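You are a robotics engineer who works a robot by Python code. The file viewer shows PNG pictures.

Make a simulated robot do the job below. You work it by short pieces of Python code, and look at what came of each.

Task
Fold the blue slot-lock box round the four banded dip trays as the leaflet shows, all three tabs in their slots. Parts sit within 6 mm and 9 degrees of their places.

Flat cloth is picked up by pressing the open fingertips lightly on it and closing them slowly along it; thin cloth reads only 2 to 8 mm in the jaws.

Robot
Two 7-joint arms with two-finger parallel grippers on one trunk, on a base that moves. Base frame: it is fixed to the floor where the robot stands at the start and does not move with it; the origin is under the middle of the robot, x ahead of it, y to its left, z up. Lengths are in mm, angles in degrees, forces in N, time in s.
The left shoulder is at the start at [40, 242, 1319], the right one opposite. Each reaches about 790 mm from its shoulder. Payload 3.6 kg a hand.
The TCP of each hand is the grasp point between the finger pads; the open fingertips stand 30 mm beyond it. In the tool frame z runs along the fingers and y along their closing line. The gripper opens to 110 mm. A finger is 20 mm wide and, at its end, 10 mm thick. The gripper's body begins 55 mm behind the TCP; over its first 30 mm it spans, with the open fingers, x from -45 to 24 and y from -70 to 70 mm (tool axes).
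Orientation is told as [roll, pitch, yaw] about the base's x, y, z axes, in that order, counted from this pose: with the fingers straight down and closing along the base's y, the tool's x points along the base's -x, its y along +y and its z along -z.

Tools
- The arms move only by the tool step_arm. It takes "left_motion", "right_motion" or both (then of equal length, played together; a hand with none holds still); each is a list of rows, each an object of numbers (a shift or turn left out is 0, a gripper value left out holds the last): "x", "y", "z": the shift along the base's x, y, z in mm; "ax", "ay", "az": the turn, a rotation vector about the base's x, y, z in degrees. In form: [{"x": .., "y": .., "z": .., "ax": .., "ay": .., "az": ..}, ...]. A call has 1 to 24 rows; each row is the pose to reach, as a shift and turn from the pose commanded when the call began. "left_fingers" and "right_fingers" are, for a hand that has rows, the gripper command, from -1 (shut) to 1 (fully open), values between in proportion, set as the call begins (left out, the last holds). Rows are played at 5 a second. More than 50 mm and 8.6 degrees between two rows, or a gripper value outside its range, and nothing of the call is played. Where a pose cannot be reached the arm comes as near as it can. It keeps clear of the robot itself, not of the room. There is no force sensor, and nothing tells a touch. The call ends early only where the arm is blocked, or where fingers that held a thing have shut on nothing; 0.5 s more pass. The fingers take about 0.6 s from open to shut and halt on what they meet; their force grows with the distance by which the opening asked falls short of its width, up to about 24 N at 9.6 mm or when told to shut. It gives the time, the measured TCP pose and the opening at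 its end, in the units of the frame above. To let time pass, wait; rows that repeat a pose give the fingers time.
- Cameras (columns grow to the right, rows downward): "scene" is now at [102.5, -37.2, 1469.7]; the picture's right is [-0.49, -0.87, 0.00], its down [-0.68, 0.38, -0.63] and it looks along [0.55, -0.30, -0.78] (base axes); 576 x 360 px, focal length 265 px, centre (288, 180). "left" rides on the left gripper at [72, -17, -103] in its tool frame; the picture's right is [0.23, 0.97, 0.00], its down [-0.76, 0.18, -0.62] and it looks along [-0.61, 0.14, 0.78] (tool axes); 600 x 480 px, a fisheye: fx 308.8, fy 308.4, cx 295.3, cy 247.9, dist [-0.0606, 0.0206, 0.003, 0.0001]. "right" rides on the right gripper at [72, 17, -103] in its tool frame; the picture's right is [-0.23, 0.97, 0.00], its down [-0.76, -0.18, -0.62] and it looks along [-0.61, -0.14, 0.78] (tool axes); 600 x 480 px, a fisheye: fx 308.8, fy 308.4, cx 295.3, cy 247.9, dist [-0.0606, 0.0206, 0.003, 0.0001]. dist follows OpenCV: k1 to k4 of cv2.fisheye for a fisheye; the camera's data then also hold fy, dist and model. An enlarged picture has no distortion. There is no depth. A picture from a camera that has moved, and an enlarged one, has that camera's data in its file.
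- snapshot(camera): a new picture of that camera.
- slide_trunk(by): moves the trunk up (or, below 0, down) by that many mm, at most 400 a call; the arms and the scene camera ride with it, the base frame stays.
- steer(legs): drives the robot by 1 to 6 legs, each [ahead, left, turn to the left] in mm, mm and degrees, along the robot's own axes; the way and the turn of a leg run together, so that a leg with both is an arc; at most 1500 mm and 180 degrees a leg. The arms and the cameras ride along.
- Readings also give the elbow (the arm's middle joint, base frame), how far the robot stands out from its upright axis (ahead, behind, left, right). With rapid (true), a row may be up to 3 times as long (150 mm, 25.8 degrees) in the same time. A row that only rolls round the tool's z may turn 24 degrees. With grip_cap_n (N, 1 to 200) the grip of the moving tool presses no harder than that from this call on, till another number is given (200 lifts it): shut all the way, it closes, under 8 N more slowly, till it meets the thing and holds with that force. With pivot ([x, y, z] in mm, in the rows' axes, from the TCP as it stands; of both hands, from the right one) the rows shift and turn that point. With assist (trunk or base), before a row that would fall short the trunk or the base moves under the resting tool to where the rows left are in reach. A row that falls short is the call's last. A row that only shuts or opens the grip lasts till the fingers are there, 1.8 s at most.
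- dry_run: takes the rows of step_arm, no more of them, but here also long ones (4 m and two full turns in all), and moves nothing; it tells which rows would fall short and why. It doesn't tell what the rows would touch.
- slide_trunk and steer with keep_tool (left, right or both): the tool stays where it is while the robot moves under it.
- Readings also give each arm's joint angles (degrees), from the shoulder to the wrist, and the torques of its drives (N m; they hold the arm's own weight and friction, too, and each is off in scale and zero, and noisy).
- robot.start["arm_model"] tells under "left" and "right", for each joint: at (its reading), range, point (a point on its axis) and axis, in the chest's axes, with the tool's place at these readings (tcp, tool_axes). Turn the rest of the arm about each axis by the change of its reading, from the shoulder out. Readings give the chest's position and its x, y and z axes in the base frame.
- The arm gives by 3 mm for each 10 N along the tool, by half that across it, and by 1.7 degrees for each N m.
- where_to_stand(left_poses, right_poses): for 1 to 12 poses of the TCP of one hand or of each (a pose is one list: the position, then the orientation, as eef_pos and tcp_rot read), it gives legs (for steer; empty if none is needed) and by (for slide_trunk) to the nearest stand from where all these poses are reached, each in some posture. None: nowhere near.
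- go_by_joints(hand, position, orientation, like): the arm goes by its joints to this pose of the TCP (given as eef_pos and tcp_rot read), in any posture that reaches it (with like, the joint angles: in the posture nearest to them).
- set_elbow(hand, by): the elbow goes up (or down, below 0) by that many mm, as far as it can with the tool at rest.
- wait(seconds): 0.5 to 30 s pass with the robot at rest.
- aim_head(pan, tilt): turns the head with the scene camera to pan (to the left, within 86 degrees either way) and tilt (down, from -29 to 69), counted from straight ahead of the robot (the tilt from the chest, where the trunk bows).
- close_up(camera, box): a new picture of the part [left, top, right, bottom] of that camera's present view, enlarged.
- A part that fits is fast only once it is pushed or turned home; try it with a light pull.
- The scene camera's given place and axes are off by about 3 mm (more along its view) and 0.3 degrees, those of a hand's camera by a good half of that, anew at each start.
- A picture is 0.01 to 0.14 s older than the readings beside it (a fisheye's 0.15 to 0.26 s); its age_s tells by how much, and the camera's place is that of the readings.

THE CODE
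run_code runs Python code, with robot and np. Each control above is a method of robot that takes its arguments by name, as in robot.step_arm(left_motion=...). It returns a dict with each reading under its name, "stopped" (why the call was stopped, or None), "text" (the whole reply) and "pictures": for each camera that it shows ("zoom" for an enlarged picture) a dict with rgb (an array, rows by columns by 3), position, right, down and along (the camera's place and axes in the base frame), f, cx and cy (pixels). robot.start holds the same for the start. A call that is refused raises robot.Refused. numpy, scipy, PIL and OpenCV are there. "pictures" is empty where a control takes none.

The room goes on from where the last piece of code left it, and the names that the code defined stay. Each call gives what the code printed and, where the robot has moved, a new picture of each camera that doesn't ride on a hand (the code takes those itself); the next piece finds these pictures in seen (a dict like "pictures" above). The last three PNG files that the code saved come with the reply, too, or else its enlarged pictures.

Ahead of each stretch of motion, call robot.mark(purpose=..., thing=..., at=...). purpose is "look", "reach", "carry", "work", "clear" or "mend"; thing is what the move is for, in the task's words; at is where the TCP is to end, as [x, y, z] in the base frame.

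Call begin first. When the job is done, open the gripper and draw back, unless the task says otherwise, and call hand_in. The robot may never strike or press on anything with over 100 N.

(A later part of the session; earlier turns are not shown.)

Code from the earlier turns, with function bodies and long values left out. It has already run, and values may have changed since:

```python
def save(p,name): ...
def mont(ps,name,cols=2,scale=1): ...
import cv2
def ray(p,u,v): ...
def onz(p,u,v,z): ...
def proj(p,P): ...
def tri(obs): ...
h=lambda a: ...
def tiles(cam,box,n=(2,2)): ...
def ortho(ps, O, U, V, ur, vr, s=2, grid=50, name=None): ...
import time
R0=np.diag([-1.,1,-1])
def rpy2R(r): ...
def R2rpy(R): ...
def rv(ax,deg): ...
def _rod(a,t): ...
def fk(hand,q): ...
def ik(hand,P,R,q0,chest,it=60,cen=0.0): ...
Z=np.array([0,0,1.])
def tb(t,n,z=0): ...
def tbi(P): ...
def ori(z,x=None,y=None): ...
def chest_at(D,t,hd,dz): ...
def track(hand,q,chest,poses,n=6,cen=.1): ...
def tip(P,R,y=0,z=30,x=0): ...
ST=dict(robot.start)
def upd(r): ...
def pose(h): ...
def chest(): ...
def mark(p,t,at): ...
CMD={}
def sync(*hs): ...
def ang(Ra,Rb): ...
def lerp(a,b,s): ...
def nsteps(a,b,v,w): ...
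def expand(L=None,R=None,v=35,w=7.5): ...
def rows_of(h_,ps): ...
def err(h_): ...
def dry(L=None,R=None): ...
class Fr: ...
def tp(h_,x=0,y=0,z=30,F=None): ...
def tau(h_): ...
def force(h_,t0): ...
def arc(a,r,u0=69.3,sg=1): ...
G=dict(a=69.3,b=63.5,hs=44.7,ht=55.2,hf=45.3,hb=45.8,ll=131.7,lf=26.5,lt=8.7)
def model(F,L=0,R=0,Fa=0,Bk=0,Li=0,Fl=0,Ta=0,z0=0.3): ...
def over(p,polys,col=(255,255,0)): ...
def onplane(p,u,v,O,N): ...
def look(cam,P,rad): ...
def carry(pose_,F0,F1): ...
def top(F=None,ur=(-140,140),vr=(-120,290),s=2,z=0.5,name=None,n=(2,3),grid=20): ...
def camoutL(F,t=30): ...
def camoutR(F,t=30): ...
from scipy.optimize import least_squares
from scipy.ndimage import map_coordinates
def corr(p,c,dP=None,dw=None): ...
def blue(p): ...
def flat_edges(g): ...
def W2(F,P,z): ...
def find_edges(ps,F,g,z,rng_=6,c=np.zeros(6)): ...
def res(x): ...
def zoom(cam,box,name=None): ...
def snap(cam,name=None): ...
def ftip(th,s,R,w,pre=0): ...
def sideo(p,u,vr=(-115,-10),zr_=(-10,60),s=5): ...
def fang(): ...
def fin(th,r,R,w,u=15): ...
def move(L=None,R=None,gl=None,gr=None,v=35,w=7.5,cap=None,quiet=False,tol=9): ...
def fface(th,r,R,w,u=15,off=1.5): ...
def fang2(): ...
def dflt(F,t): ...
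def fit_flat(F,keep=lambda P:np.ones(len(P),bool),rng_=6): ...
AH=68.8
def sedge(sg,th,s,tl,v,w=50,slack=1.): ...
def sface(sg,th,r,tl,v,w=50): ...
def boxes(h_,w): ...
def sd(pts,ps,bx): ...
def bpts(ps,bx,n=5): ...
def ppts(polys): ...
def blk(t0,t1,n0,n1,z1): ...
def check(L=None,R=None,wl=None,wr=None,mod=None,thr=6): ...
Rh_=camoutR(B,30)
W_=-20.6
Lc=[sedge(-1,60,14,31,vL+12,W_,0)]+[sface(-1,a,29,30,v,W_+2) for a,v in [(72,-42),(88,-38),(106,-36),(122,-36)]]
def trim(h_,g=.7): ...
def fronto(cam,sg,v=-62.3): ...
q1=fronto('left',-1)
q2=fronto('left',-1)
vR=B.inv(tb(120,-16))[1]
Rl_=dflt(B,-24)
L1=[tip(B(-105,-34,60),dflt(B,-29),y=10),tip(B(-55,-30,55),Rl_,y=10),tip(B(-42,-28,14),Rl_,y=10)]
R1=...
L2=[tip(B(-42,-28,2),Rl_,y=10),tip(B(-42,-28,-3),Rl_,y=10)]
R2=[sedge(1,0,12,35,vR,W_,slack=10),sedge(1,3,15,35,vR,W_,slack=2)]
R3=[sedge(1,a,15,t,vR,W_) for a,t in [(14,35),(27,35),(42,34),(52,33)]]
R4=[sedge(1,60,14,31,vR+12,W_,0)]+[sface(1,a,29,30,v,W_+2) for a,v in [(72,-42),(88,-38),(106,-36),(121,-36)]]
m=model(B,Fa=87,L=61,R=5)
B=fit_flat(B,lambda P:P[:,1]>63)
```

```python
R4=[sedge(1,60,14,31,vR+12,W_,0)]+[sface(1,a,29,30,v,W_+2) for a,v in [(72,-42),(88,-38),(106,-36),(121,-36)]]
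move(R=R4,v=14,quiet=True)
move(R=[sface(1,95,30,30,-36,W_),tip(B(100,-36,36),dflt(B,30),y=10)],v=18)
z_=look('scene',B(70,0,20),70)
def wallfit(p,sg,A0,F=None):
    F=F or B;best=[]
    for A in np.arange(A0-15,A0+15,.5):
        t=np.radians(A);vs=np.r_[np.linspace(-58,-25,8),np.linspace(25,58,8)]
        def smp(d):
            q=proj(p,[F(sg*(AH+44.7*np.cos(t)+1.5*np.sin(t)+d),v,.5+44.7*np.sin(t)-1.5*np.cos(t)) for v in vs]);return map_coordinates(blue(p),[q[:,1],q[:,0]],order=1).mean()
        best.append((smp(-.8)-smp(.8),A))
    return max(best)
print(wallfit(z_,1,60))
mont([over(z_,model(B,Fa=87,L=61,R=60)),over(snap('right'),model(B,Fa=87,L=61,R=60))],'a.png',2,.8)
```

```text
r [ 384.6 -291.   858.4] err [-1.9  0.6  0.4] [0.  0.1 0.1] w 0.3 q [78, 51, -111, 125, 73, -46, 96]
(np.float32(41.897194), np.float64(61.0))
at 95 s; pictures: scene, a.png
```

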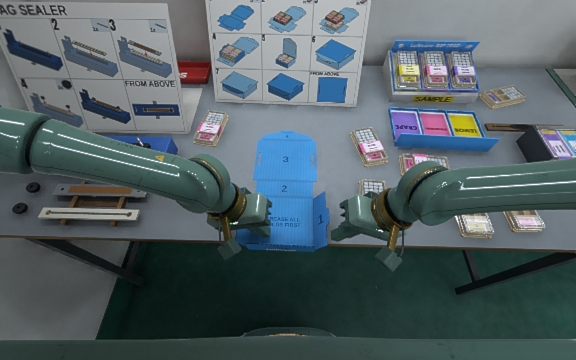

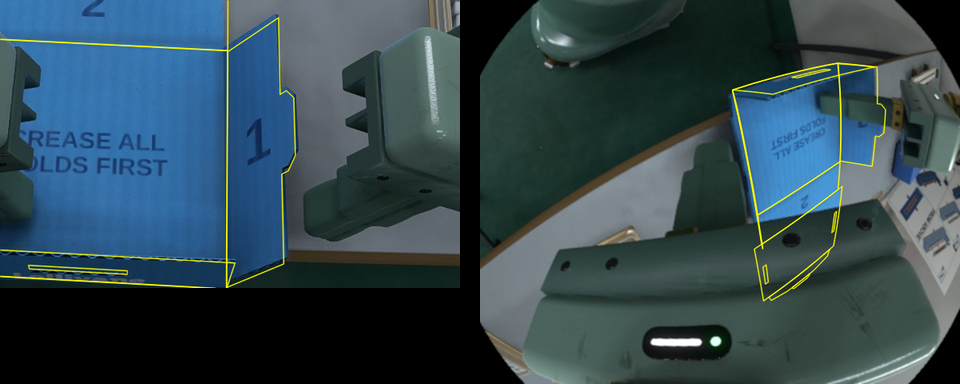

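```python
Rw=dflt(B,29);Rw=rv(Rw[:,1],12)@Rw;print(B.inv(B.O-Rw[:,2]).round(2))
def wallpt(F,sg,th,r,v,off=.75):
    t=np.radians(th);return F(sg*(AH+r*np.cos(t)+off*np.sin(t)),v,.5+r*np.sin(t)-off*np.cos(t))
Ra1=tip(wallpt(B,1,61,60,-36,17),dflt(B,30));Ra2=tip(wallpt(B,1,61,58,-33),Rw);Gw=tip(wallpt(B,1,61,22,-38),Rw)
B3=Fr(tb(15,100,0),-21.07)
def pitch(ps,F,a):
    Q=rv(F.U,a);C=F(0,-63.3,-.5);return C+Q@(ps[0]-C),Q@ps[1]
PIT=52
Rp=[carry(Gw,B,B3)]+[pitch(carry(Gw,B,B3),B3,a) for a in np.linspace(0,PIT,8)[1:]]
G.update(b=62.7,hb=46.2,ll=131.9)
def lidpose(F,Bk,A,r=89,u=-24,tl=15,sg=-1,off=.75):
    # Bk: back wall angle, A: absolute lid angle
    c=lambda d:np.cos(np.radians(d));s=lambda d:np.sin(np.radians(d))
    H=F(0,G['b']+G['hb']*c(Bk),.5+G['hb']*s(Bk));d=F.V*c(A)+Z*s(A);n=F.V*s(A)-Z*c(A)
    R=ori(-sg*F.U*c(tl)-d*s(tl),d);return tip(H+d*(r-28*s(tl))+n*off+u*F.U,R)
Lg=pitch(lidpose(B3,0,0),B3,PIT);Lpre=(Lg[0]-Lg[1][:,2]*85,Lg[1])
Lup=tip(B(-55,-26,62),Rl_,y=10);Lmid=lerp(Lup,Lpre,.5);Lmid=(Lmid[0]-B.U*25,Lmid[1])
seq=[Lup,Lmid,Lpre,Lg,lidpose(B3,60,60),lidpose(B3,90,90),lidpose(B3,18,136),lidpose(B3,42,100)]
print(dry(L=seq));print(dry(R=[Ra1,Ra2,Gw]+Rp))
for q,ep,er,pts in track('left',ST['left_joint angles'],chest(),seq): print(q.round(),round(ep),round(er),tbi(pts[3]).round(),tbi(pts[5]).round())
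for q,ep,er,pts in track('right',ST['right_joint angles'],chest(),[Gw,Rp[0],Rp[-1]]): print(q.round(),round(ep),round(er),tbi(pts[3]).round(),tbi(pts[5]).round())
m=model(B,Fa=87,L=61,R=61);check(R=[Ra1],mod=m);check(R=[Ra1,Ra2,Gw]+Rp,wr=2);check(L=seq,wl=2,mod=m)
```

```text
[0.47 0.21 0.86]
every row is in reach
every row is in reach
[ 75.  41. -95. 122.  89. -69.  97.] 0 0 [-402.  -46.  318.] [-125.   23.  267.]
[ 68.  41. -71.  85. 149. -96. 113.] 0 0 [-400.  -53.  300.] [-240.  187.  277.]
[  59.   29.  -42.   61.  159. -104.  167.] 0 0 [-354.  -44.  259.] [-304.  241.  262.]
[ 58.  25. -50.  68. 153. -88. 161.] 0 0 [-332.  -40.  247.] [-222.  228.  245.]
[  56.    8.  -28.   36.  137. -106.  146.] 0 0 [-247.  -23.  233.] [-222.  256.  160.]
[ 35.  19. -26.  81. 125. -88. 130.] 0 0 [-306. -113.  165.] [-222.  163.  185.]
[ 20.  11. -14.  83. 115. -83.  74.] 0 0 [-267. -178.  123.] [-222.  107.  112.]
[ 36.  16. -24.  75. 123. -88. 117.] 0 0 [-290. -108.  163.] [-222.  174.  168.]
[ 65.  43. -93. 113.  98. -63.  81.] 0 0 [458. -46. 286.] [195.  47. 208.]
[ 61.  39. -81. 100. 108. -74.  72.] 0 0 [440. -42. 268.] [199. 108. 208.]
[ 31.  47. -75. 131.  19. -65.  91.] 0 0 [ 479. -154.  208.] [200. -84. 184.]
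clear
clear
l.f+-base 3.5@0.01; l.f+-table 4.8@0.01
at 95 s; pictures: scene
```

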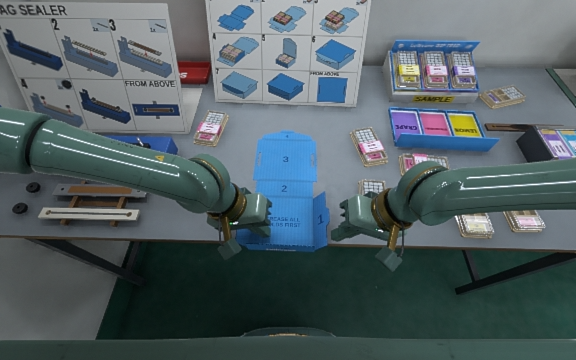

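```python
CMD['right']=(CMD['right'][0]+[-1.5,0,.6],CMD['right'][1])
mark('reach','right side wall',Gw[0])
move(R=Ra1,quiet=True);move(R=[Ra2,Gw],gr=36,v=20,quiet=True);move(R=Gw,gr=0,cap=200)
mark('carry','blue slot-lock box blank, tipped up to free the lid',Rp[-1][0])
Rs=[None,None,lerp(Gw,Rp[0],.5),Rp[0]]+Rp[1:]
Lq=lerp(Lmid,Lpre,.75)
Ls=[tip(B(-45,-27,25),Rl_,y=10),tip(B(-58,-26,72),Rl_,y=10)];Ls+=[lerp(Ls[1],Lmid,s) for s in (.17,.34,.51,.68,.85,1)]+[lerp(Lmid,Lq,s) for s in (.33,.67,1)]
def pmodel(F,a,**k): return [[pitch((p,np.eye(3)),F,a)[0] for p in poly] for poly in model(F,**k)]
for l,a in zip(Ls[4:],np.linspace(0,PIT,8)[1:]):
    pp=np.vstack(list(ppts(pmodel(B3,a,Fa=87,L=61,R=61)).values()));print(round(min(sd(pp,l,b) for b in boxes('left',60).values())),end=' ')
check(Ls,Rs,wl=2)
move(L=Ls[:2],quiet=True)
move(Ls[2:],Rs[2:],gl=60,v=40,w=8.3)
B=B3
mont([over(snap('scene'),pmodel(B,PIT,Fa=87,L=61,R=61)),over(snap('left'),pmodel(B,PIT,Fa=87,L=61,R=61)),over(snap('right'),pmodel(B,PIT,Fa=87,L=61,R=61))],'a.png',3,.9)
```

```text
r [ 400.7 -265.   845.6] err [-1.   1.2 -0.4] [-0.3 -0.1  0.3] w 1.1 q [82, 40, -114, 114, 99, -47, 80]
45 48 50 41 42 18 25 l.f+-table 4.6@0.02
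l [ 646.6 -123.9 1007.6] err [ 0.1 -0.6 -0.4] [ 0.  -0.1 -0.6] w 59.9 q [63, 33, -54, 64, 164, -105, 151]
r [ 408.8 -273.3  852.8] err [-0.   1.4 -0.6] [-0.   0.1 -0.1] w 1.1 q [59, 47, -106, 132, 13, -66, 116]
at 104 s; pictures: scene, a.png
```

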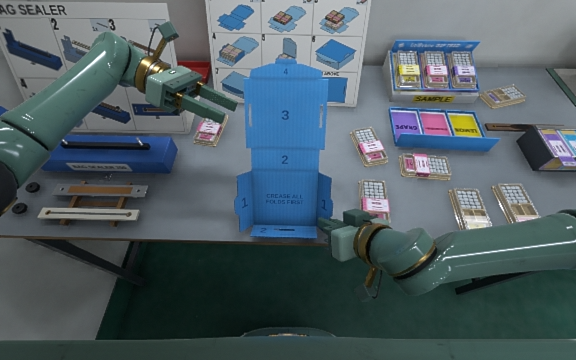

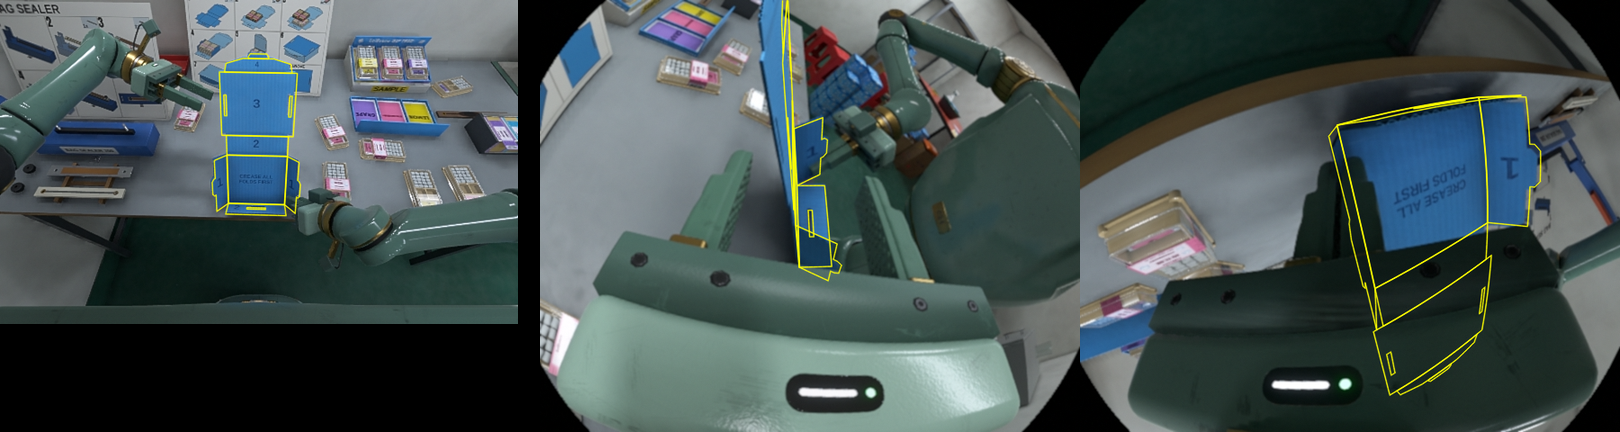

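```python
Lg=pitch(lidpose(B,-.7,-1),B,PIT)
mark('reach','lid of the box blank',Lg[0])
move(L=[(Lg[0]-Lg[1][:,2]*55,Lg[1]),Lg],v=28)
a1=over(look('left',pitch((B(-60,190,0),R0),B,PIT)[0],70),pmodel(B,PIT,Fa=87,L=61,R=61,Bk=-.7,Li=-.3))
a2=over(look('scene',pitch((B(0,190,0),R0),B,PIT)[0],105),pmodel(B,PIT,Fa=87,L=61,R=61,Bk=-.7,Li=-.3))
a3=over(look('scene',pitch((B(0,0,0),R0),B,PIT)[0],85),pmodel(B,PIT,Fa=87,L=61,R=61,Bk=-.7,Li=-.3))
mont([a1,a2,a3],'a.png',3,.9)
pp=ppts(model(B,Bk=8,Li=122));print({k:round(min(sd(pp[k],Rp[0],b) for b in boxes('right',2).values())) for k in('lid','flap','tab')})
```

```text
l [ 627.7 -201.9 1005.4] err [-1.2 -0.3 -0.2] [ 0.  -0.4 -0.4] w 59.9 q [61, 27, -56, 67, 157, -85, 159]
{'lid': 16, 'flap': 9, 'tab': 48}
at 105 s; pictures: scene, a.png
```

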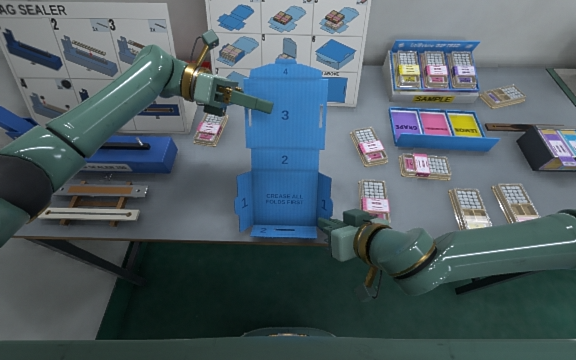

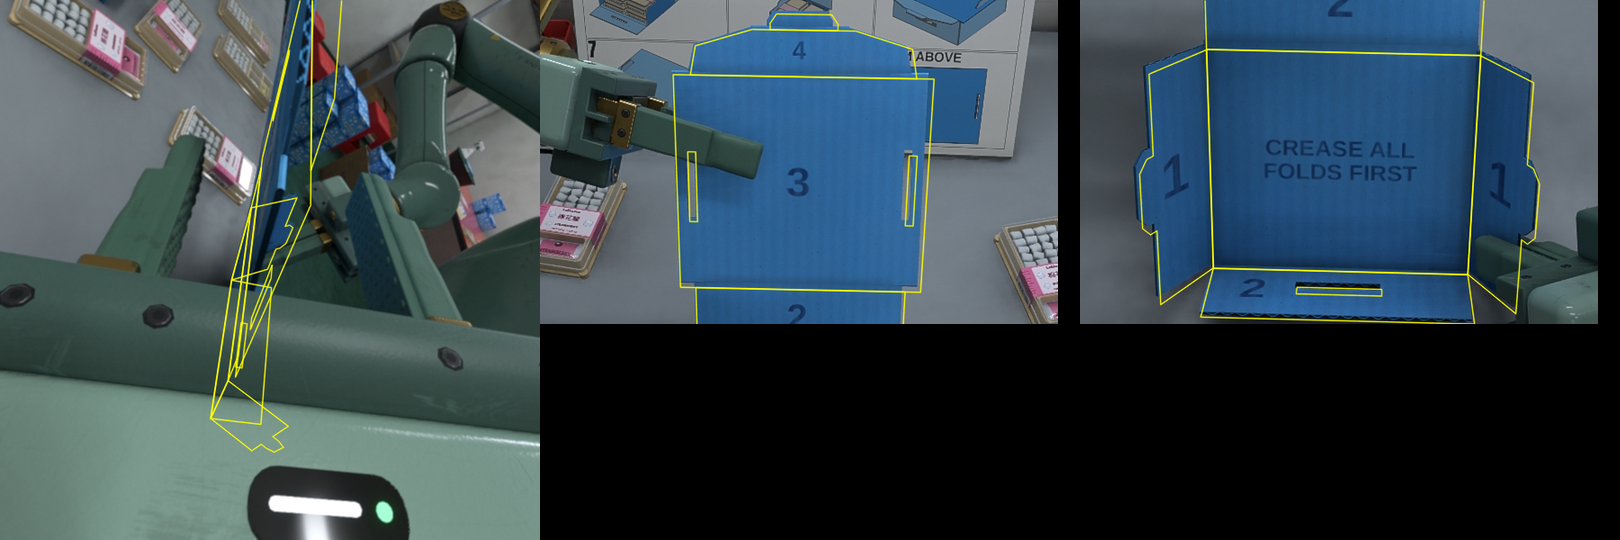

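```python
Lg=pitch(lidpose(B,-.3,-.3),B,PIT)
move(L=Lg,gl=0,cap=200,quiet=True)
def two(keys,n):
    Ls=[];Rs=[]
    for (k0,k1),m_ in zip(zip(keys[:-1],keys[1:]),n):
        for s in np.linspace(0,1,m_+1)[1:]:
            a,b_,A=np.array(k0)*(1-s)+np.array(k1)*s;Ls.append(pitch(lidpose(B,b_,A),B,a));Rs.append(pitch(Rp[0],B,a))
    return Ls,Rs
Ls,Rs=two([(PIT,-.3,-.3),(0,60,64),(0,92,98)],[7,5])
mark('work','crease the back fold',Ls[-1][0])
move(Ls,Rs,v=45,w=8.3)
mont([over(look('scene',B(0,30,70),170),model(B,Fa=87,L=61,R=61,Bk=92,Li=6)),over(snap('left'),model(B,Fa=87,L=61,R=61,Bk=92,Li=6)),over(snap('right'),model(B,Fa=87,L=61,R=61,Bk=92,Li=6))],'a.png',3,.9)
```

```text
l [ 580.6 -183.9  937.7] err [-1.7 -0.3  1.3] [ 0.2 -0.5 -0. ] w 1.8 q [34, 26, -34, 88, 126, -76, 119]
r [ 452.8 -291.   846.4] err [-0.8  0.9  0.4] [ 0.2 -0.   0.4] w 1.1 q [85, 37, -114, 101, 117, -49, 62]
at 109 s; pictures: scene, a.png
```

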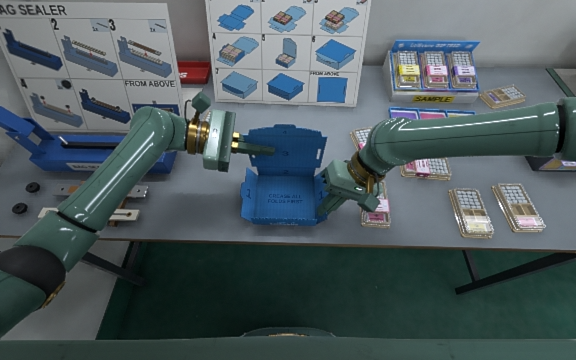

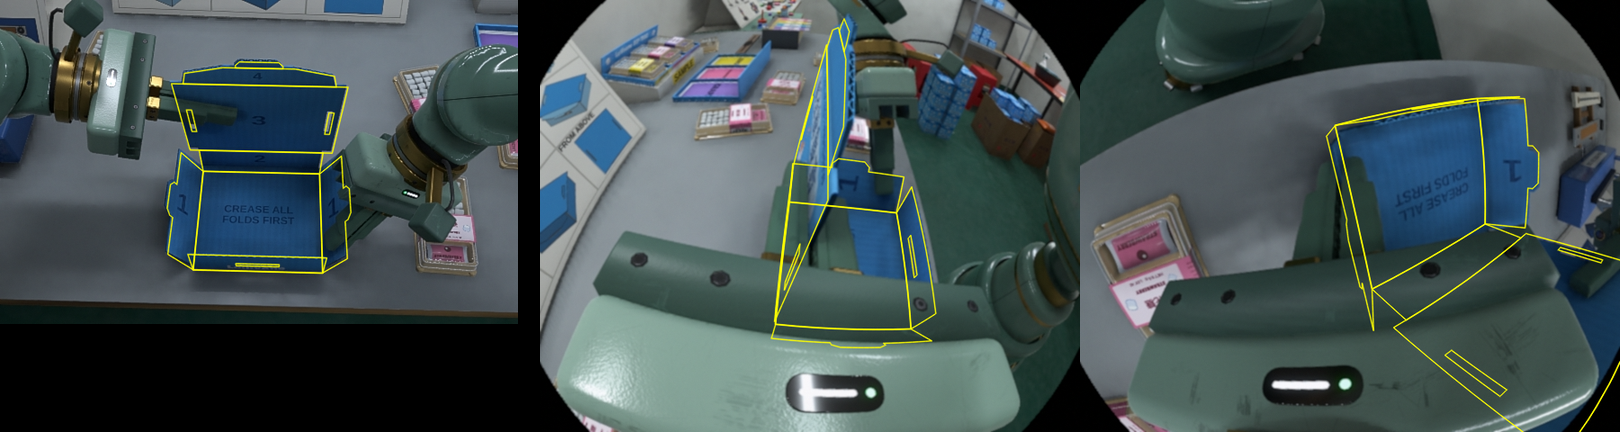

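```python
Ls,_=two([(0,92,98),(0,48,106),(0,9,130)],[4,4])
check(Ls,mod=model(B,Fa=87,L=61,R=61)[:4])
mark('work','crease the lid fold',Ls[-1][0])
move(Ls,v=45,w=8.3)
a1=over(look('scene',B(0,30,60),150),model(B,Fa=87,L=61,R=61,Bk=9,Li=121))
Ls,_=two([(0,9,130),(0,42,98)],[5])
move(Ls,v=45,w=8.3)
mont([a1,over(look('scene',B(0,30,70),170),model(B,Fa=87,L=61,R=61,Bk=42,Li=56)),over(snap('left'),model(B,Fa=87,L=61,R=61,Bk=42,Li=56))],'a.png',3,.9)
```

```text
clear
l [ 584.6 -185.2  880.4] err [ 0.5 -0.8  2.6] [-0.  -0.7  0.1] w 1.8 q [24, 17, -23, 81, 119, -75, 77]
l [ 615.1 -196.7  921.4] err [-0.7 -0.1  0.2] [ 0.2 -0.4  0.1] w 1.8 q [39, 21, -34, 75, 128, -80, 114]
at 112 s; pictures: scene, a.png
```

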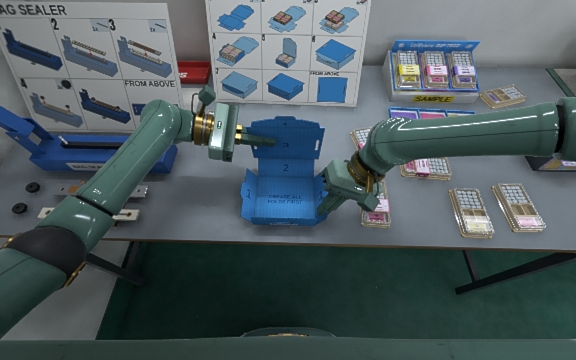

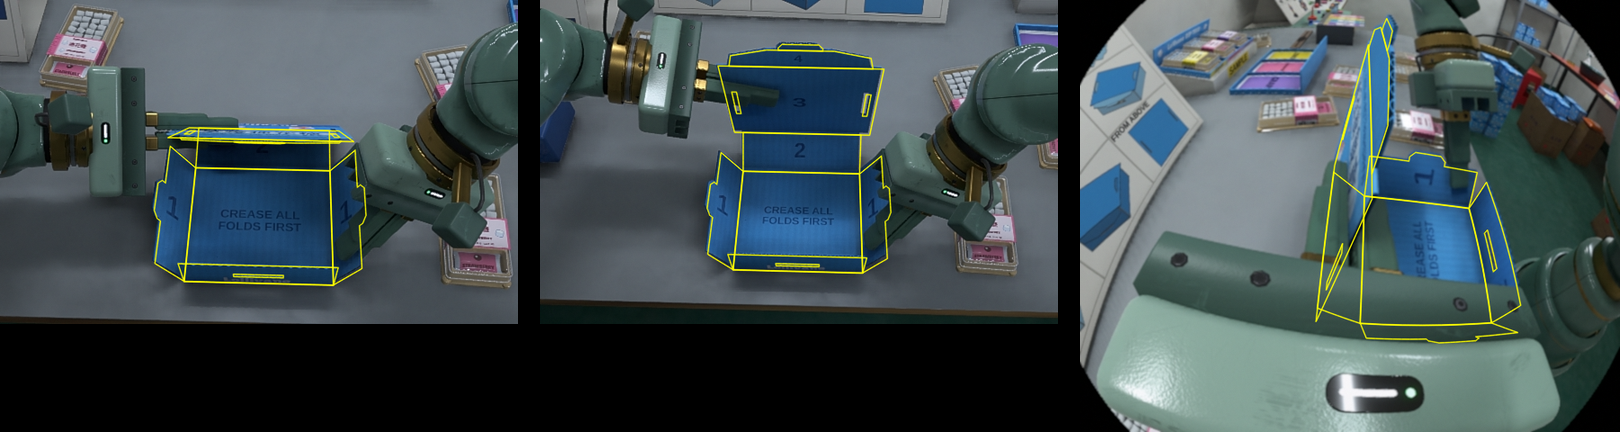

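```python
cd=lambda d:np.cos(np.radians(d));sn=lambda d:np.sin(np.radians(d))
Hf=B(0,G['b']+G['hb']*cd(42)+G['ll']*cd(98),.5+G['hb']*sn(42)+G['ll']*sn(98));dL=B.V*cd(98)+Z*sn(98);mL=np.cross(B.U,dL);print(B.inv(Hf),B.inv(B.O+mL))
Rrod=ori(-B.U-mL*.12-dL*.12,mL)
def rodp(d,m,u=-8): return tip(Hf+dL*d+mL*m+B.U*u,Rrod)
def rodc(ph,r,u=-8):
    e=dL*cd(ph)+mL*sn(ph);n=dL*sn(ph)-mL*cd(ph);return tip(Hf+e*r+n*1.5+B.U*u,Rrod,x=-10,y=-9.5)
print(Rrod[:,1]@dL)
m=model(B,Fa=87,L=61,R=61,Bk=42,Li=56)
out=(CMD['right'][0]-CMD['right'][1][:,2]*45,CMD['right'][1])
w1=rodp(5,-24,98);w2=rodp(20,-27,70)
Rs=[lerp(out,w1,.5),w1,w2,rodp(20,-27)]
Rs[0]=(Rs[0][0]+B.U*10,Rs[0][1])
sweep=[rodp(20,-12),rodp(19,0),rodp(14,12)]+[rodc(a,r_) for a,r_ in [(100,14),(120,18),(140,20),(158,20),(172,20),(182,20)]]
print(dry(R=[out]+Rs+sweep));check(R=[out]+Rs,mod=[m[0],m[1],m[1]]+m[3:],wr=0,thr=10)
mark('reach','front flap of the lid',Rs[-1][0])
move(R=CMD['right'],gr=22,quiet=True);move(R=out,quiet=True)
move(R=Rs,gr=0,v=40,w=8.3)
mont([over(look('scene',Hf,95),m),over(look('left',Hf,70),m),over(snap('right'),m)],'a.png',3,.9)
```

```text
[1.31618480e-14 7.86763589e+01 1.62030192e+02] [-1.71422368e-14 -9.90268069e-01 -1.39173101e-01]
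0.9928768384869221
every row is in reach
r.f--flap 8.3@1.00; r.body-lid -2.1@1.00; r.body-flap 8.3@1.00
r [ 600.4 -271.4  990.8] err [-1.  -0.5  1.2] [0.2 0.1 0.1] w 0.0 q [47, 29, -51, 85, 138, -49, 16]
at 116 s; pictures: scene, a.png
```

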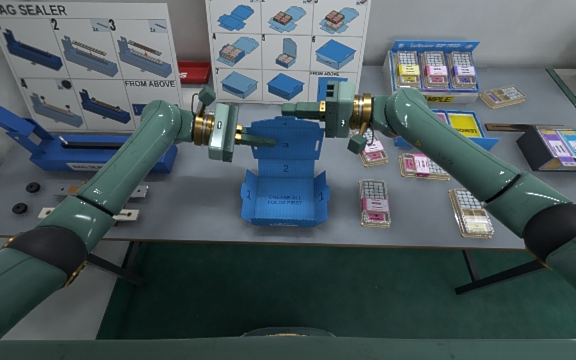

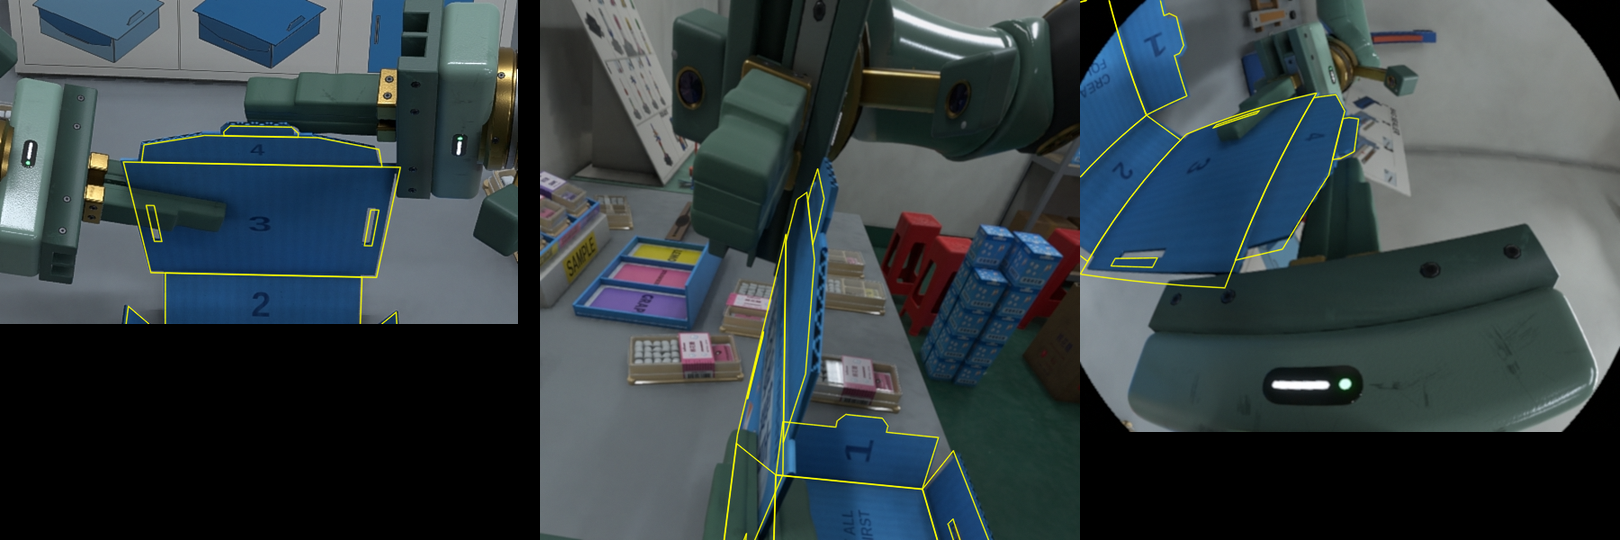

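```python
def chainfit(ps,F,x0,free,extra=None,verbose=True):
    pass
za=look('left',Hf-B.U*72+dL*6,22);zb=look('left',Hf+dL*28,25);zc=look('right',Hf+B.U*72+dL*4,22);zd=look('right',Hf+dL*28,25);ze=look('scene',Hf-B.U*45+dL*15,30);zf=look('scene',Hf+B.U*45+dL*15,30)
mont([over(z_,m) for z_ in (za,zb,ze,zc,zd,zf)],'a.png',3,.75)
```

```text
at 116 s; pictures: a.png
```

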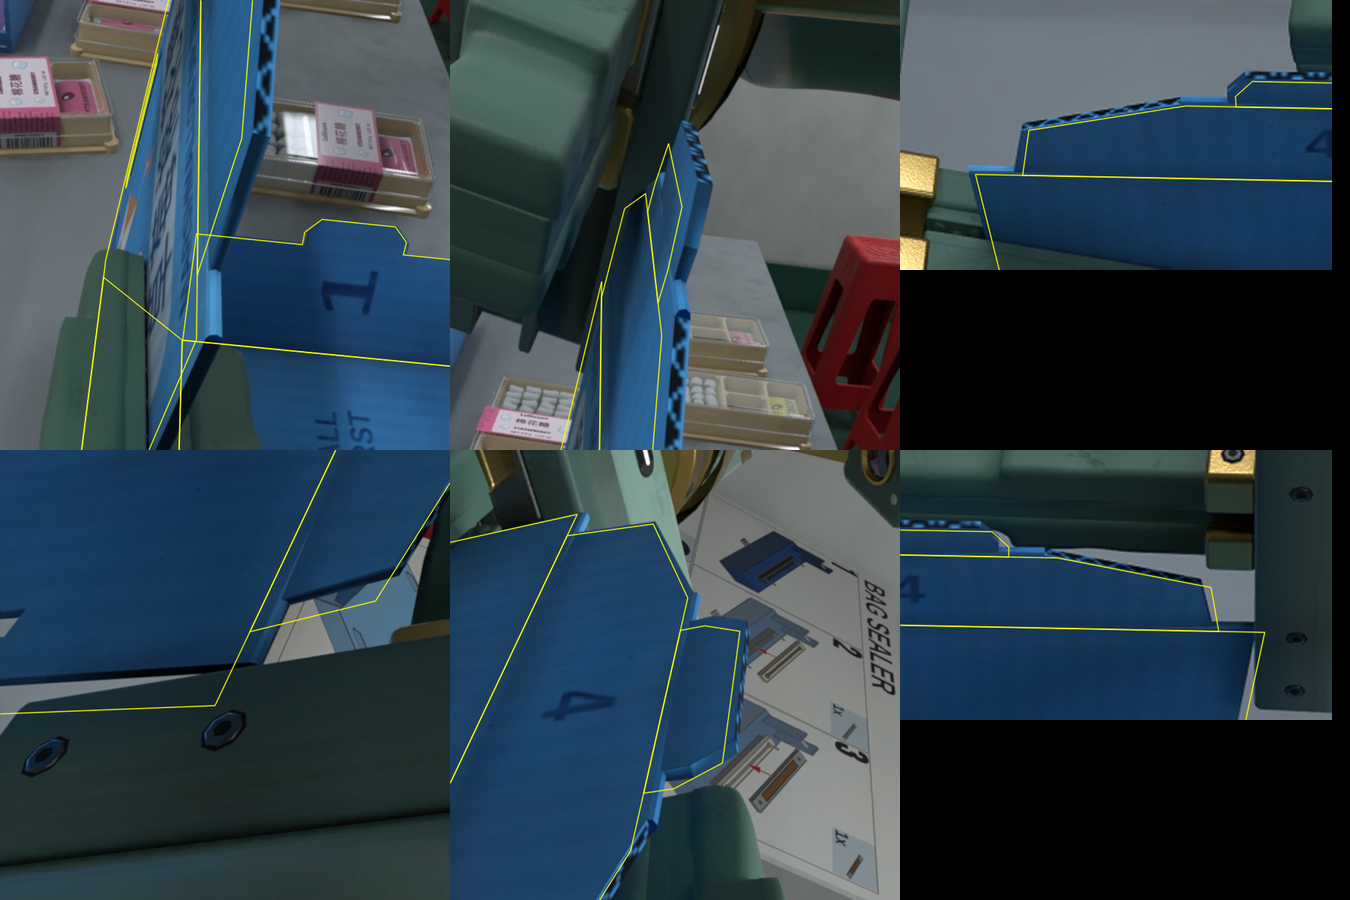

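```python
s_=lambda u,v:(u/.75,v/.75)
def loc(P): P=np.array(P)-Hf;return np.array([P@B.U,P@dL,P@mL]).round(1)
c1=tri([(za,*s_(220,340)),(ze,*s_(70,171))]);c2=tri([(zc,*s_(255,213)),(zf,*s_(353,178))]);c3=tri([(zb,*s_(261,182)),(ze,*s_(347,78)),(zd,*s_(293,176))])
print(loc(c1[0]),c1[1],loc(c2[0]),c2[1],loc(c3[0]),c3[1])
dH=(c1[0]+c2[0])/2-Hf;assert np.linalg.norm(dH)<7
Hf0=Hf;Hf=Hf+dH
sweep=[rodp(20,-22,7),rodp(20,-11,7),rodp(19,0,7),rodp(14,12,7)]+[rodc(a,r_,7) for a,r_ in [(100,14),(120,18),(140,20),(158,20),(172,20),(180,20)]]
m=model(B,Fa=87,L=61,R=61,Bk=42,Li=56);m=m[:6]+[[p+dH for p in poly] for poly in m[6:]]
check(R=sweep,mod=m[:7],thr=8)
mark('work','crease the front flap',sweep[-1][0])
tr0=tau('right');tl0=tau('left')
move(R=sweep,v=16);print(force('left',tl0),err('left'))
def lidm(**k):
    m=model(B,Fa=87,L=61,R=61,Bk=42,Li=56,**k);return m[:6]+[[p+dH for p in poly] for poly in m[6:]]
mont([over(look('scene',Hf,95),[]),over(look('left',Hf-B.U*50-dL*10,45),lidm(Fl=175)[6:]),over(look('right',Hf+B.U*20-dL*15,50),lidm(Fl=175)[6:])],'a.png',3,.9)
```

```text
[-80.6   2.2   1.6] [0.7, 0.7] [76.1  5.6  3.1] [0.0, 0.0] [-16.9  36.5   1.3] [1.5, 0.7, 1.6]
r.f+-lid 1.5@1.00; r.f--lid 1.5@1.00; r.body-lid 6.4@0.07
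r [ 565.  -270.6  961.5] err [ 1.5 -3.1  4.1] [ 0.6 -0.5 -0.2] w 0.0 q [39, 32, -49, 90, 138, -48, 11]
[ 3.6  1.  11.5] (array([-1. ,  3. , -4.7]), array([ 1.2, -1.2, -0.7]))
at 119 s; pictures: scene, a.png
```

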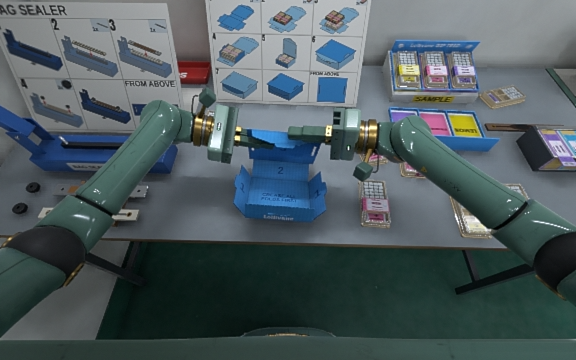

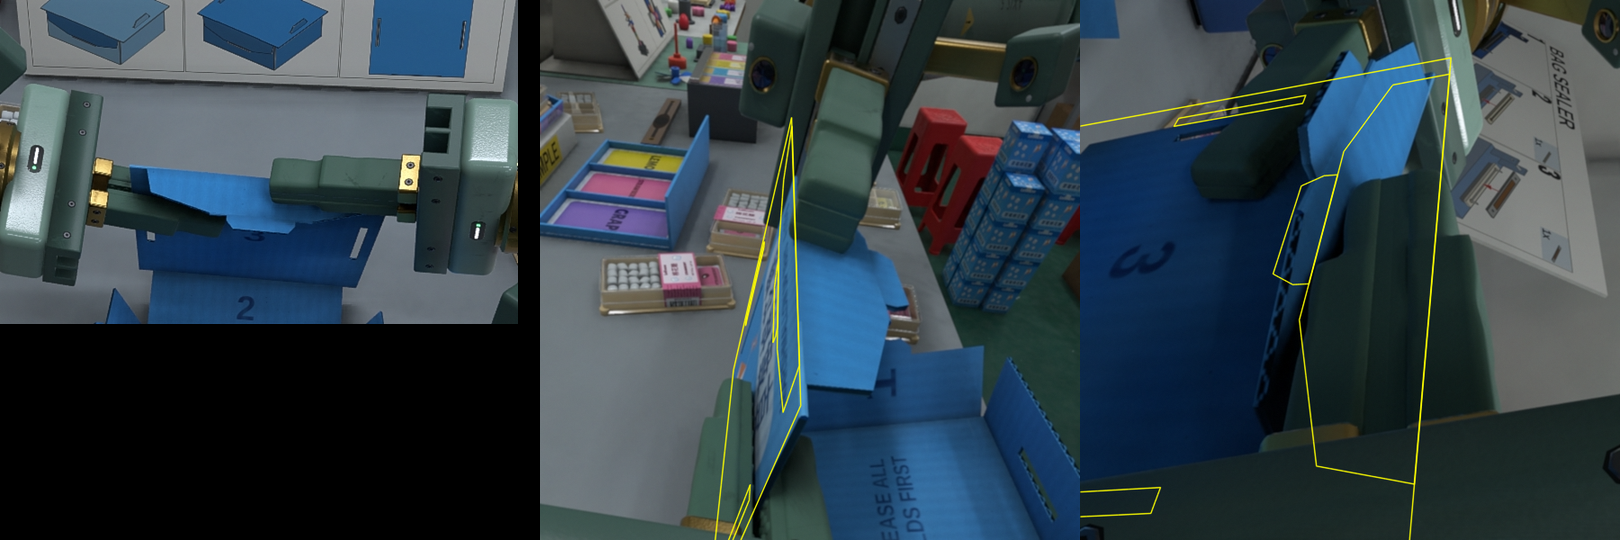

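```python
print(ST['left_gripper_width'],loc(pose('right')[0]+pose('right')[1]@[-10,-9.5,30]),tau('left')-tl0,tau('right')-tr0)
sa=look('scene',B(0,20,60),135);sl=snap('left');sr=snap('right')
mont([over(sa,lidm(Fl=100)),over(sl,lidm(Fl=100)),over(sr,lidm(Fl=100))],'a.png',3,1)
```

```text
1.8 [  9.3 -15.9  -1.8] [ 4.35 -3.52  2.79  4.13  2.56  1.63  0.46] [-1.162e+01 -4.000e-01 -6.550e+00 -3.120e+00 -1.300e+00 -1.630e+00
  1.000e-02]
at 119 s; pictures: a.png
```

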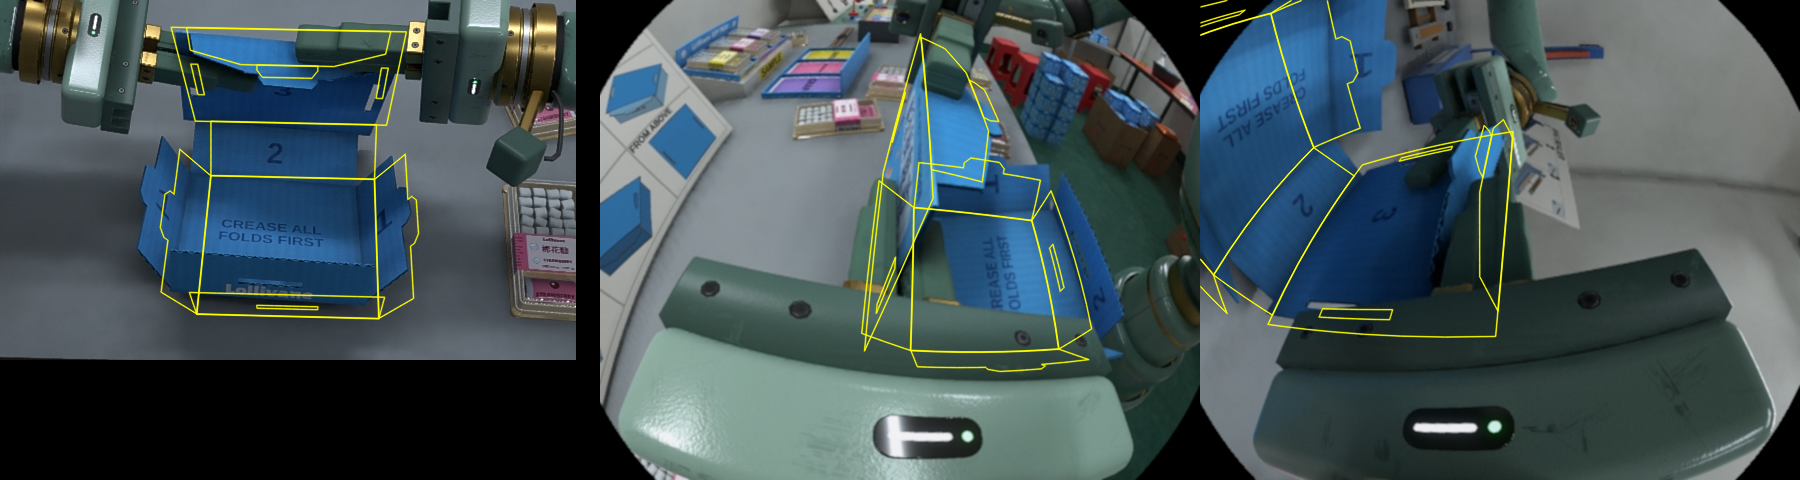

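```python
mark('mend','right hand off the lid',rodp(48,8,14)[0])
move(R=[rodp(12,11,9),rodp(30,10,12),rodp(48,8,14)],v=20)
move(L=CMD['left'],gl=50)
time.sleep(.5)
def fit_box(F,L=61,R=61,name=None):
    z_=look('scene',F(0,0,15),80)
    return z_
sa=look('scene',B(0,20,60),135);sl=snap('left');sr=snap('right')
m=model(B,Fa=87,L=61,R=61,Bk=42,Li=56,Fl=50)
mont([over(sa,m),over(sl,m),over(sr,m)],'a.png',3,1)
```

```text
r [ 555.1 -273.9 1014.9] err [-0.6  0.5 -1.1] [-0.   0.1 -0. ] w 0.0 q [45, 38, -52, 99, 135, -43, 20]
l [ 615.6 -195.9  921.4] err [-0.2  0.7  0.2] [ 0.4 -0.3  0. ] w 49.9 q [39, 21, -34, 74, 128, -80, 114]
at 121 s; pictures: scene, a.png
```

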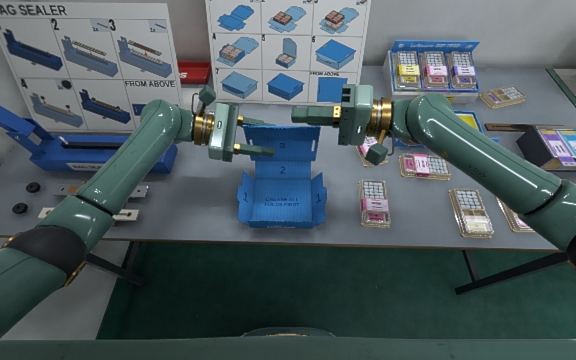

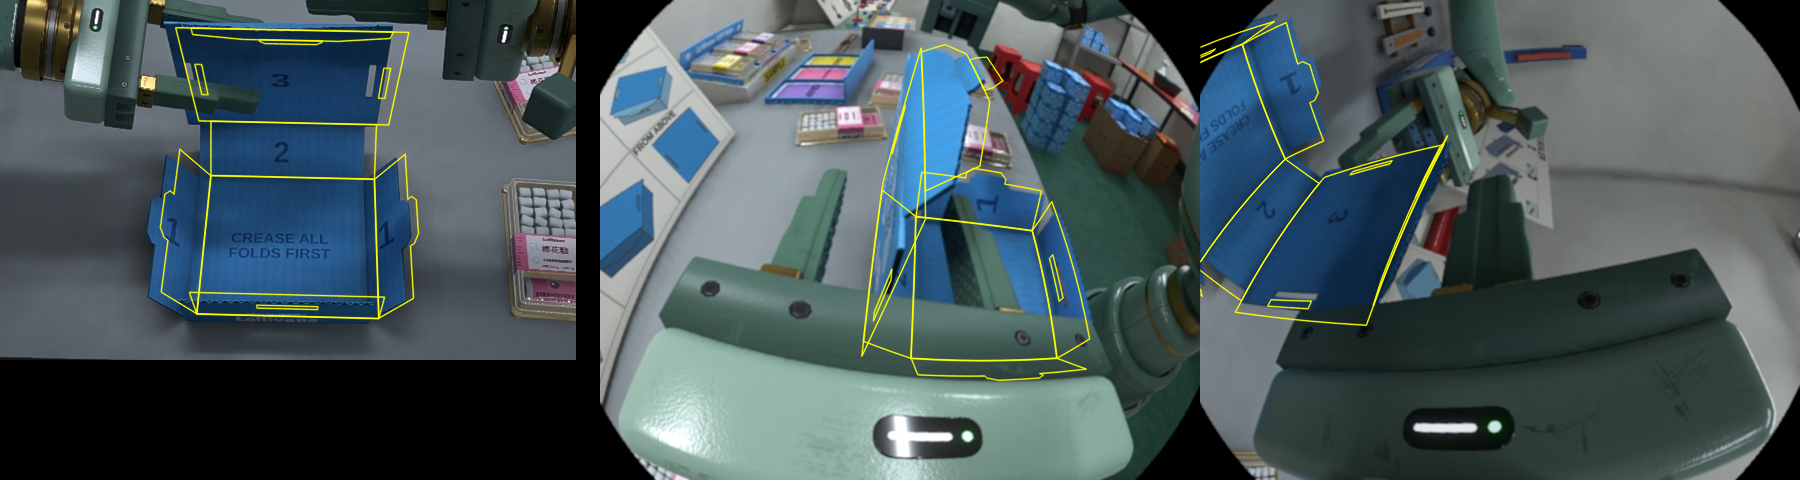

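```python
G.update(a=69.3,b=62.7,hs=44.7,ht=55.1,hf=45.6,hb=46.2,ll=131.9,lf=26.1,lt=8.7)
def panels(F,s):
    # each: (origin, e_u, e_r, outward normal, outline)
    o=[];b=G['b'];a=G['a'];hs,ht=G['hs'],G['ht'];z0=.4
    o.append((F(0,0,z0),F.U,F.V,-Z,[(-AH,-b),(AH,-b),(AH,b),(-AH,b)]))
    for sg,A in ((-1,s['L']),(1,s['R'])):
        o.append((F(sg*AH,0,z0),F.V,sg*F.U*cd(A)+Z*sn(A),sg*F.U*sn(A)-Z*cd(A),[(-62.3,0),(-62.3,hs),(-20.3,hs),(-20.3,ht-5.5),(-14.5,ht),(14.5,ht),(20.3,ht-5.5),(20.3,hs),(62.3,hs),(62.3,0)]))
    A=s['Fa'];o.append((F(0,-b,z0),F.U,-F.V*cd(A)+Z*sn(A),-F.V*sn(A)-Z*cd(A),[(-a,0),(-a,G['hf']),(a,G['hf']),(a,0)]))
    P=F(0,b,z0);A=0
    for d,l,poly in [(s['Bk'],G['hb'],[(-a,0),(-a,G['hb']),(a,G['hb']),(a,0)]),(s['Li'],G['ll'],[(-79.4,0),(-79.4,G['ll']),(79.4,G['ll']),(79.4,0)]),(s['Fl'],G['lf'],[(-69,0),(-65.5,16.5),(-31,G['lf']),(31,G['lf']),(65.5,16.5),(69,0)]),(s['Ta'],G['lt'],[(-20.3,0),(-20.3,3.5),(-16.5,G['lt']),(16.5,G['lt']),(20.3,3.5),(20.3,0)])]:
        A+=d;e=F.V*cd(A)+Z*sn(A);o.append((P,F.U,e,F.V*sn(A)-Z*cd(A),poly));P=P+e*l
    return o
def cardness(p):
    if '_c' not in p:
        im=cv2.GaussianBlur(np.asarray(p['rgb']).astype(np.float32),(0,0),.8);R_,G_,B_=im[...,0],im[...,1],im[...,2]
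        c=np.clip(((B_-R_)/(B_+R_+8)-.08)/.24,0,1)*(B_>G_+2);c=np.maximum(c,((im.max(2)<32)&(B_>=G_))*1.)
        p['_c']=c;p['_o']=(((G_>B_)&(G_>R_+5))|((R_>B_+35)&(B_<50))).astype(np.float32)
    return p['_c'],p['_o']
def fit3(ps,F,s,free=('u','v','yaw','L','R','Bk','Li','Fl'),rngs=(8,5,3,2)):
    s=dict(s);x=np.zeros(len(free))
    def st(x):
        d=dict(zip(free,x));return Fr(F(d.get('u',0),d.get('v',0)),F.yaw+d.get('yaw',0)),{k:s[k]+d.get(k,0) for k in s}
    LOC=[]
    for k,(O,eu,er,n,poly) in enumerate(panels(F,s)):
        poly=np.array(poly,float)
        for i in range(len(poly)):
            a_,b_=poly[i],poly[(i+1)%len(poly)];l=np.linalg.norm(b_-a_);m_=max(1,int(l/6))
            for t in (np.arange(m_)+.5)/m_:
                for th in (0,1.5): LOC.append((k,*(a_+(b_-a_)*t),th,*((b_-a_)/l)))
    LOC=np.array(LOC);K=LOC[:,0].astype(int)
    def pts(x):
        pn=panels(*st(x));O,eu,er,n=[np.array([p[i] for p in pn])[K] for i in range(4)]
        return O+eu*LOC[:,1:2]+er*LOC[:,2:3]+n*LOC[:,3:4],eu*LOC[:,4:5]+er*LOC[:,5:6]
    for rg in rngs:
        X,T=pts(x);pn=panels(*st(x));ob=[]
        for p in ps:
            H,W=p['rgb'].shape[:2];M=np.zeros((H*2,W*2),np.uint8)
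            for O,eu,er,n,poly in pn:
                poly=np.array(poly,float);e=np.vstack([np.linspace(poly[i],poly[(i+1)%len(poly)],8) for i in range(len(poly))])
                for th in (0,.5,1,1.5):
                    Y=O+eu*e[:,:1]+er*e[:,1:]+n*th
                    if p.get('model')=='fisheye' or ((Y-p['position'])@p['along']).min()>3: cv2.fillPoly(M,[np.round((proj(p,Y)*2+.5)*8).astype(np.int32)],1,8,3)
            q=proj(p,X);t=proj(p,X+T*.5)-q;nn=np.stack([t[:,1],-t[:,0]],1);nn/=np.linalg.norm(nn,axis=1)[:,None]+1e-9
            sc=p['f']/np.linalg.norm(X-p['position'],axis=1);c,oc=cardness(p);I=[];Q=[];Nn=[]
            g=lambda im,a: map_coordinates(im,[a[:,1],a[:,0]],order=1);Mf=M.astype(np.float32)
            for i in range(len(X)):
                ds=np.linspace(-rg,rg,41)*sc[i];a=q[i]+nn[i]*ds[:,None]
                if a.min()<1 or a[:,0].max()>W-2 or a[:,1].max()>H-2: continue
                e_=max(.7,.3*sc[i]);mm=g(Mf,(q[i]+nn[i]*np.array([-e_,e_])[:,None])*2+.5)
                if abs(mm[0]-mm[1])<.8: continue
                sg=1 if mm[0]>mm[1] else -1;a=a[::sg];b=g(c,a);k=np.where((b[:-1]>=.5)&(b[1:]<.5))[0]
                if len(k)==0: continue
                k=k[np.argmin(np.abs(k-20))]
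                if g(oc,a[k:k+1]+sg*nn[i]*3)[0]>.3: continue
                tt=(b[k]-.5)/(b[k]-b[k+1]);I.append(i);Q.append(a[k]*(1-tt)+a[k+1]*tt);Nn.append(sg*nn[i]/sc[i])
            if I: ob.append((p,np.array(I),np.array(Q),np.array(Nn)))
        def f(x):
            X,_=pts(x);return np.r_[np.concatenate([((proj(p,X[I])-Q)*Nn).sum(1) for p,I,Q,Nn in ob]),x*.03]
        so=least_squares(f,x,loss='cauchy',f_scale=max(.6,rg/4));x=so.x
    F2,s2=st(x);print('fit',dict(zip(free,x.round(1).tolist())),[len(o[1]) for o in ob],np.median(np.abs(so.fun)).round(2),'->',tbi(F2.O)[:2].round(1),round(F2.yaw,1),{k:round(float(v),1) for k,v in s2.items()})
    return F2,s2
SB=dict(L=61,R=61,Fa=87,Bk=42,Li=52,Fl=55,Ta=3)
B,SB=fit3([sa,sl,sr],Fr(B(-8,-2),B.yaw),SB,('u','v','yaw','L','R','Fa','Bk','Li','Fl'))
m=model(B,**SB);mont([over(sa,m),over(sl,m),over(sr,m)],'a.png',3,.9)
```

```text
fit {'u': -0.5, 'v': -1.9, 'yaw': 0.5, 'L': -2.3, 'R': -3.0, 'Fa': -0.5, 'Bk': -5.1, 'Li': 5.6, 'Fl': -7.9} [174, 110, 115] 0.37 -> [ 6.5 96.1] -20.6 {'L': 58.7, 'R': 58.0, 'Fa': 86.5, 'Bk': 36.9, 'Li': 57.6, 'Fl': 47.1, 'Ta': 3.0}
at 121 s; pictures: a.png
```

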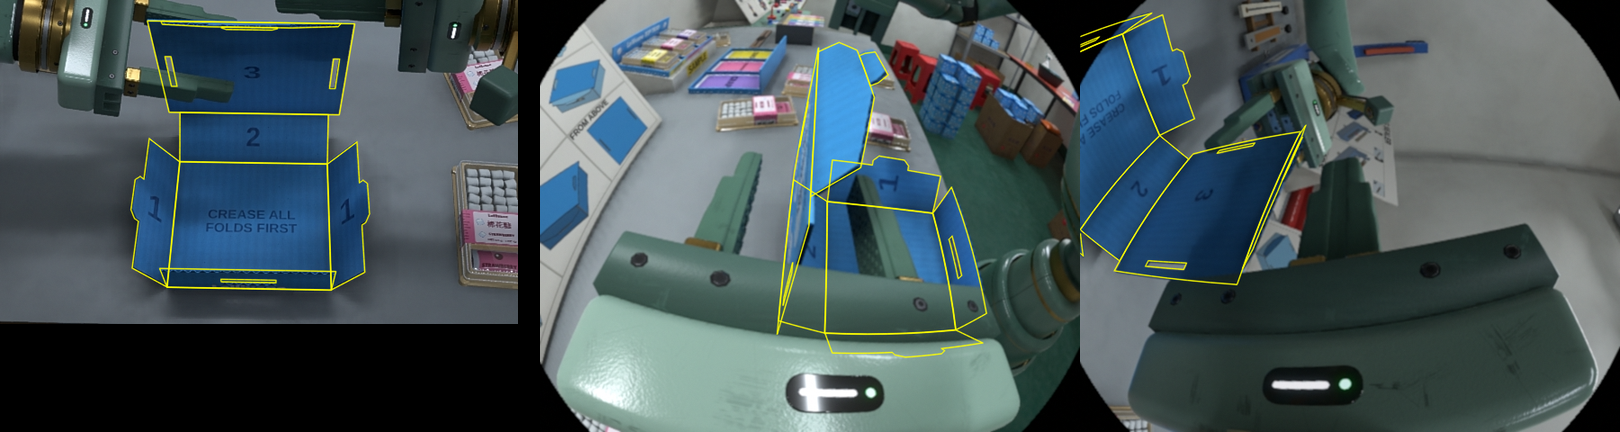

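```python
def setlid():
    global Hf,dL,mL
    pn=panels(B,SB);Hf=pn[6][0];dL=pn[5][2];mL=-pn[5][3]
setlid();Rup=ori(-B.U,dL);WP=28
def pin(d,m_,u=23): return tip(Hf+dL*d+mL*m_+B.U*u,Rup,x=-10,y=-WP/2)
def pinc(ph,r): return pin(r*cd(ph)+1.5*sn(ph),r*sn(ph)-1.5*cd(ph))
Lg=lidpose(B,SB['Bk'],SB['Bk']+SB['Li'],r=86)
Rs=[pin(40,17),pin(30,17)]
check(Lg,Rs,wr=WP,mod=m,thr=8)
print(dry(R=Rs+[pinc(90,22.5),pinc(150,22.5)]))
check(R=Rs+[pinc(90,22.5),pinc(150,22.5)],wr=WP,mod=m[:7],thr=8)
```

```text
r.f--tab 7.5@0.39
every row is in reach
r.f+-lid 5.7@0.88
at 121 s; pictures: scene
```

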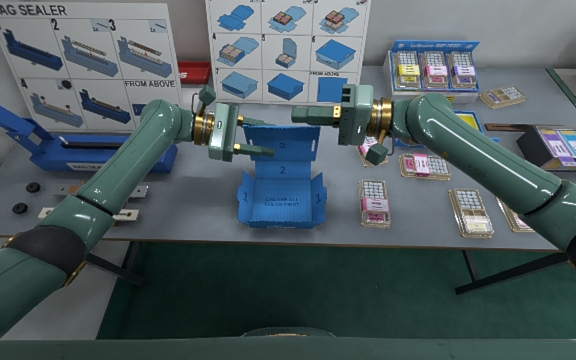

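```python
mark('reach','front flap of the lid',Rs[-1][0])
move(Lg,Rs,gr=WP,v=30,w=8.3,quiet=True)
move(L=Lg,gl=0)
def prof(cam,u,dr=(-35,45),mr=(-25,45),s=5,P=None):
    P=Hf if P is None else P
    return ortho([snap(cam),look(cam,P+B.U*u+dL*np.mean(dr)+mL*np.mean(mr),50)],P+B.U*u,mL,dL,mr,dr,s,10)
q0=prof('left',23)
mark('work','crease the front flap',pinc(150,22.5)[0])
move(R=[pin(19,19),pin(9,21.5),pinc(92,22.5)],v=11)
mont([q0,prof('left',23),prof('left',-69),look('right',Hf+B.U*35,45)],'a.png',4,.8)
```

```text
l [ 621.4 -189.8  916.1] err [-1.5 -0.4  0.6] [-0.   0.   0.2] w 1.9 q [40, 22, -34, 71, 131, -82, 116]
r [ 573.4 -282.6  970.2] err [ 0.6  1.2 -0.4] [-0.1  0.   0. ] w 28.0 q [40, 25, -41, 78, 147, -69, 106]
at 126 s; pictures: scene, a.png
```

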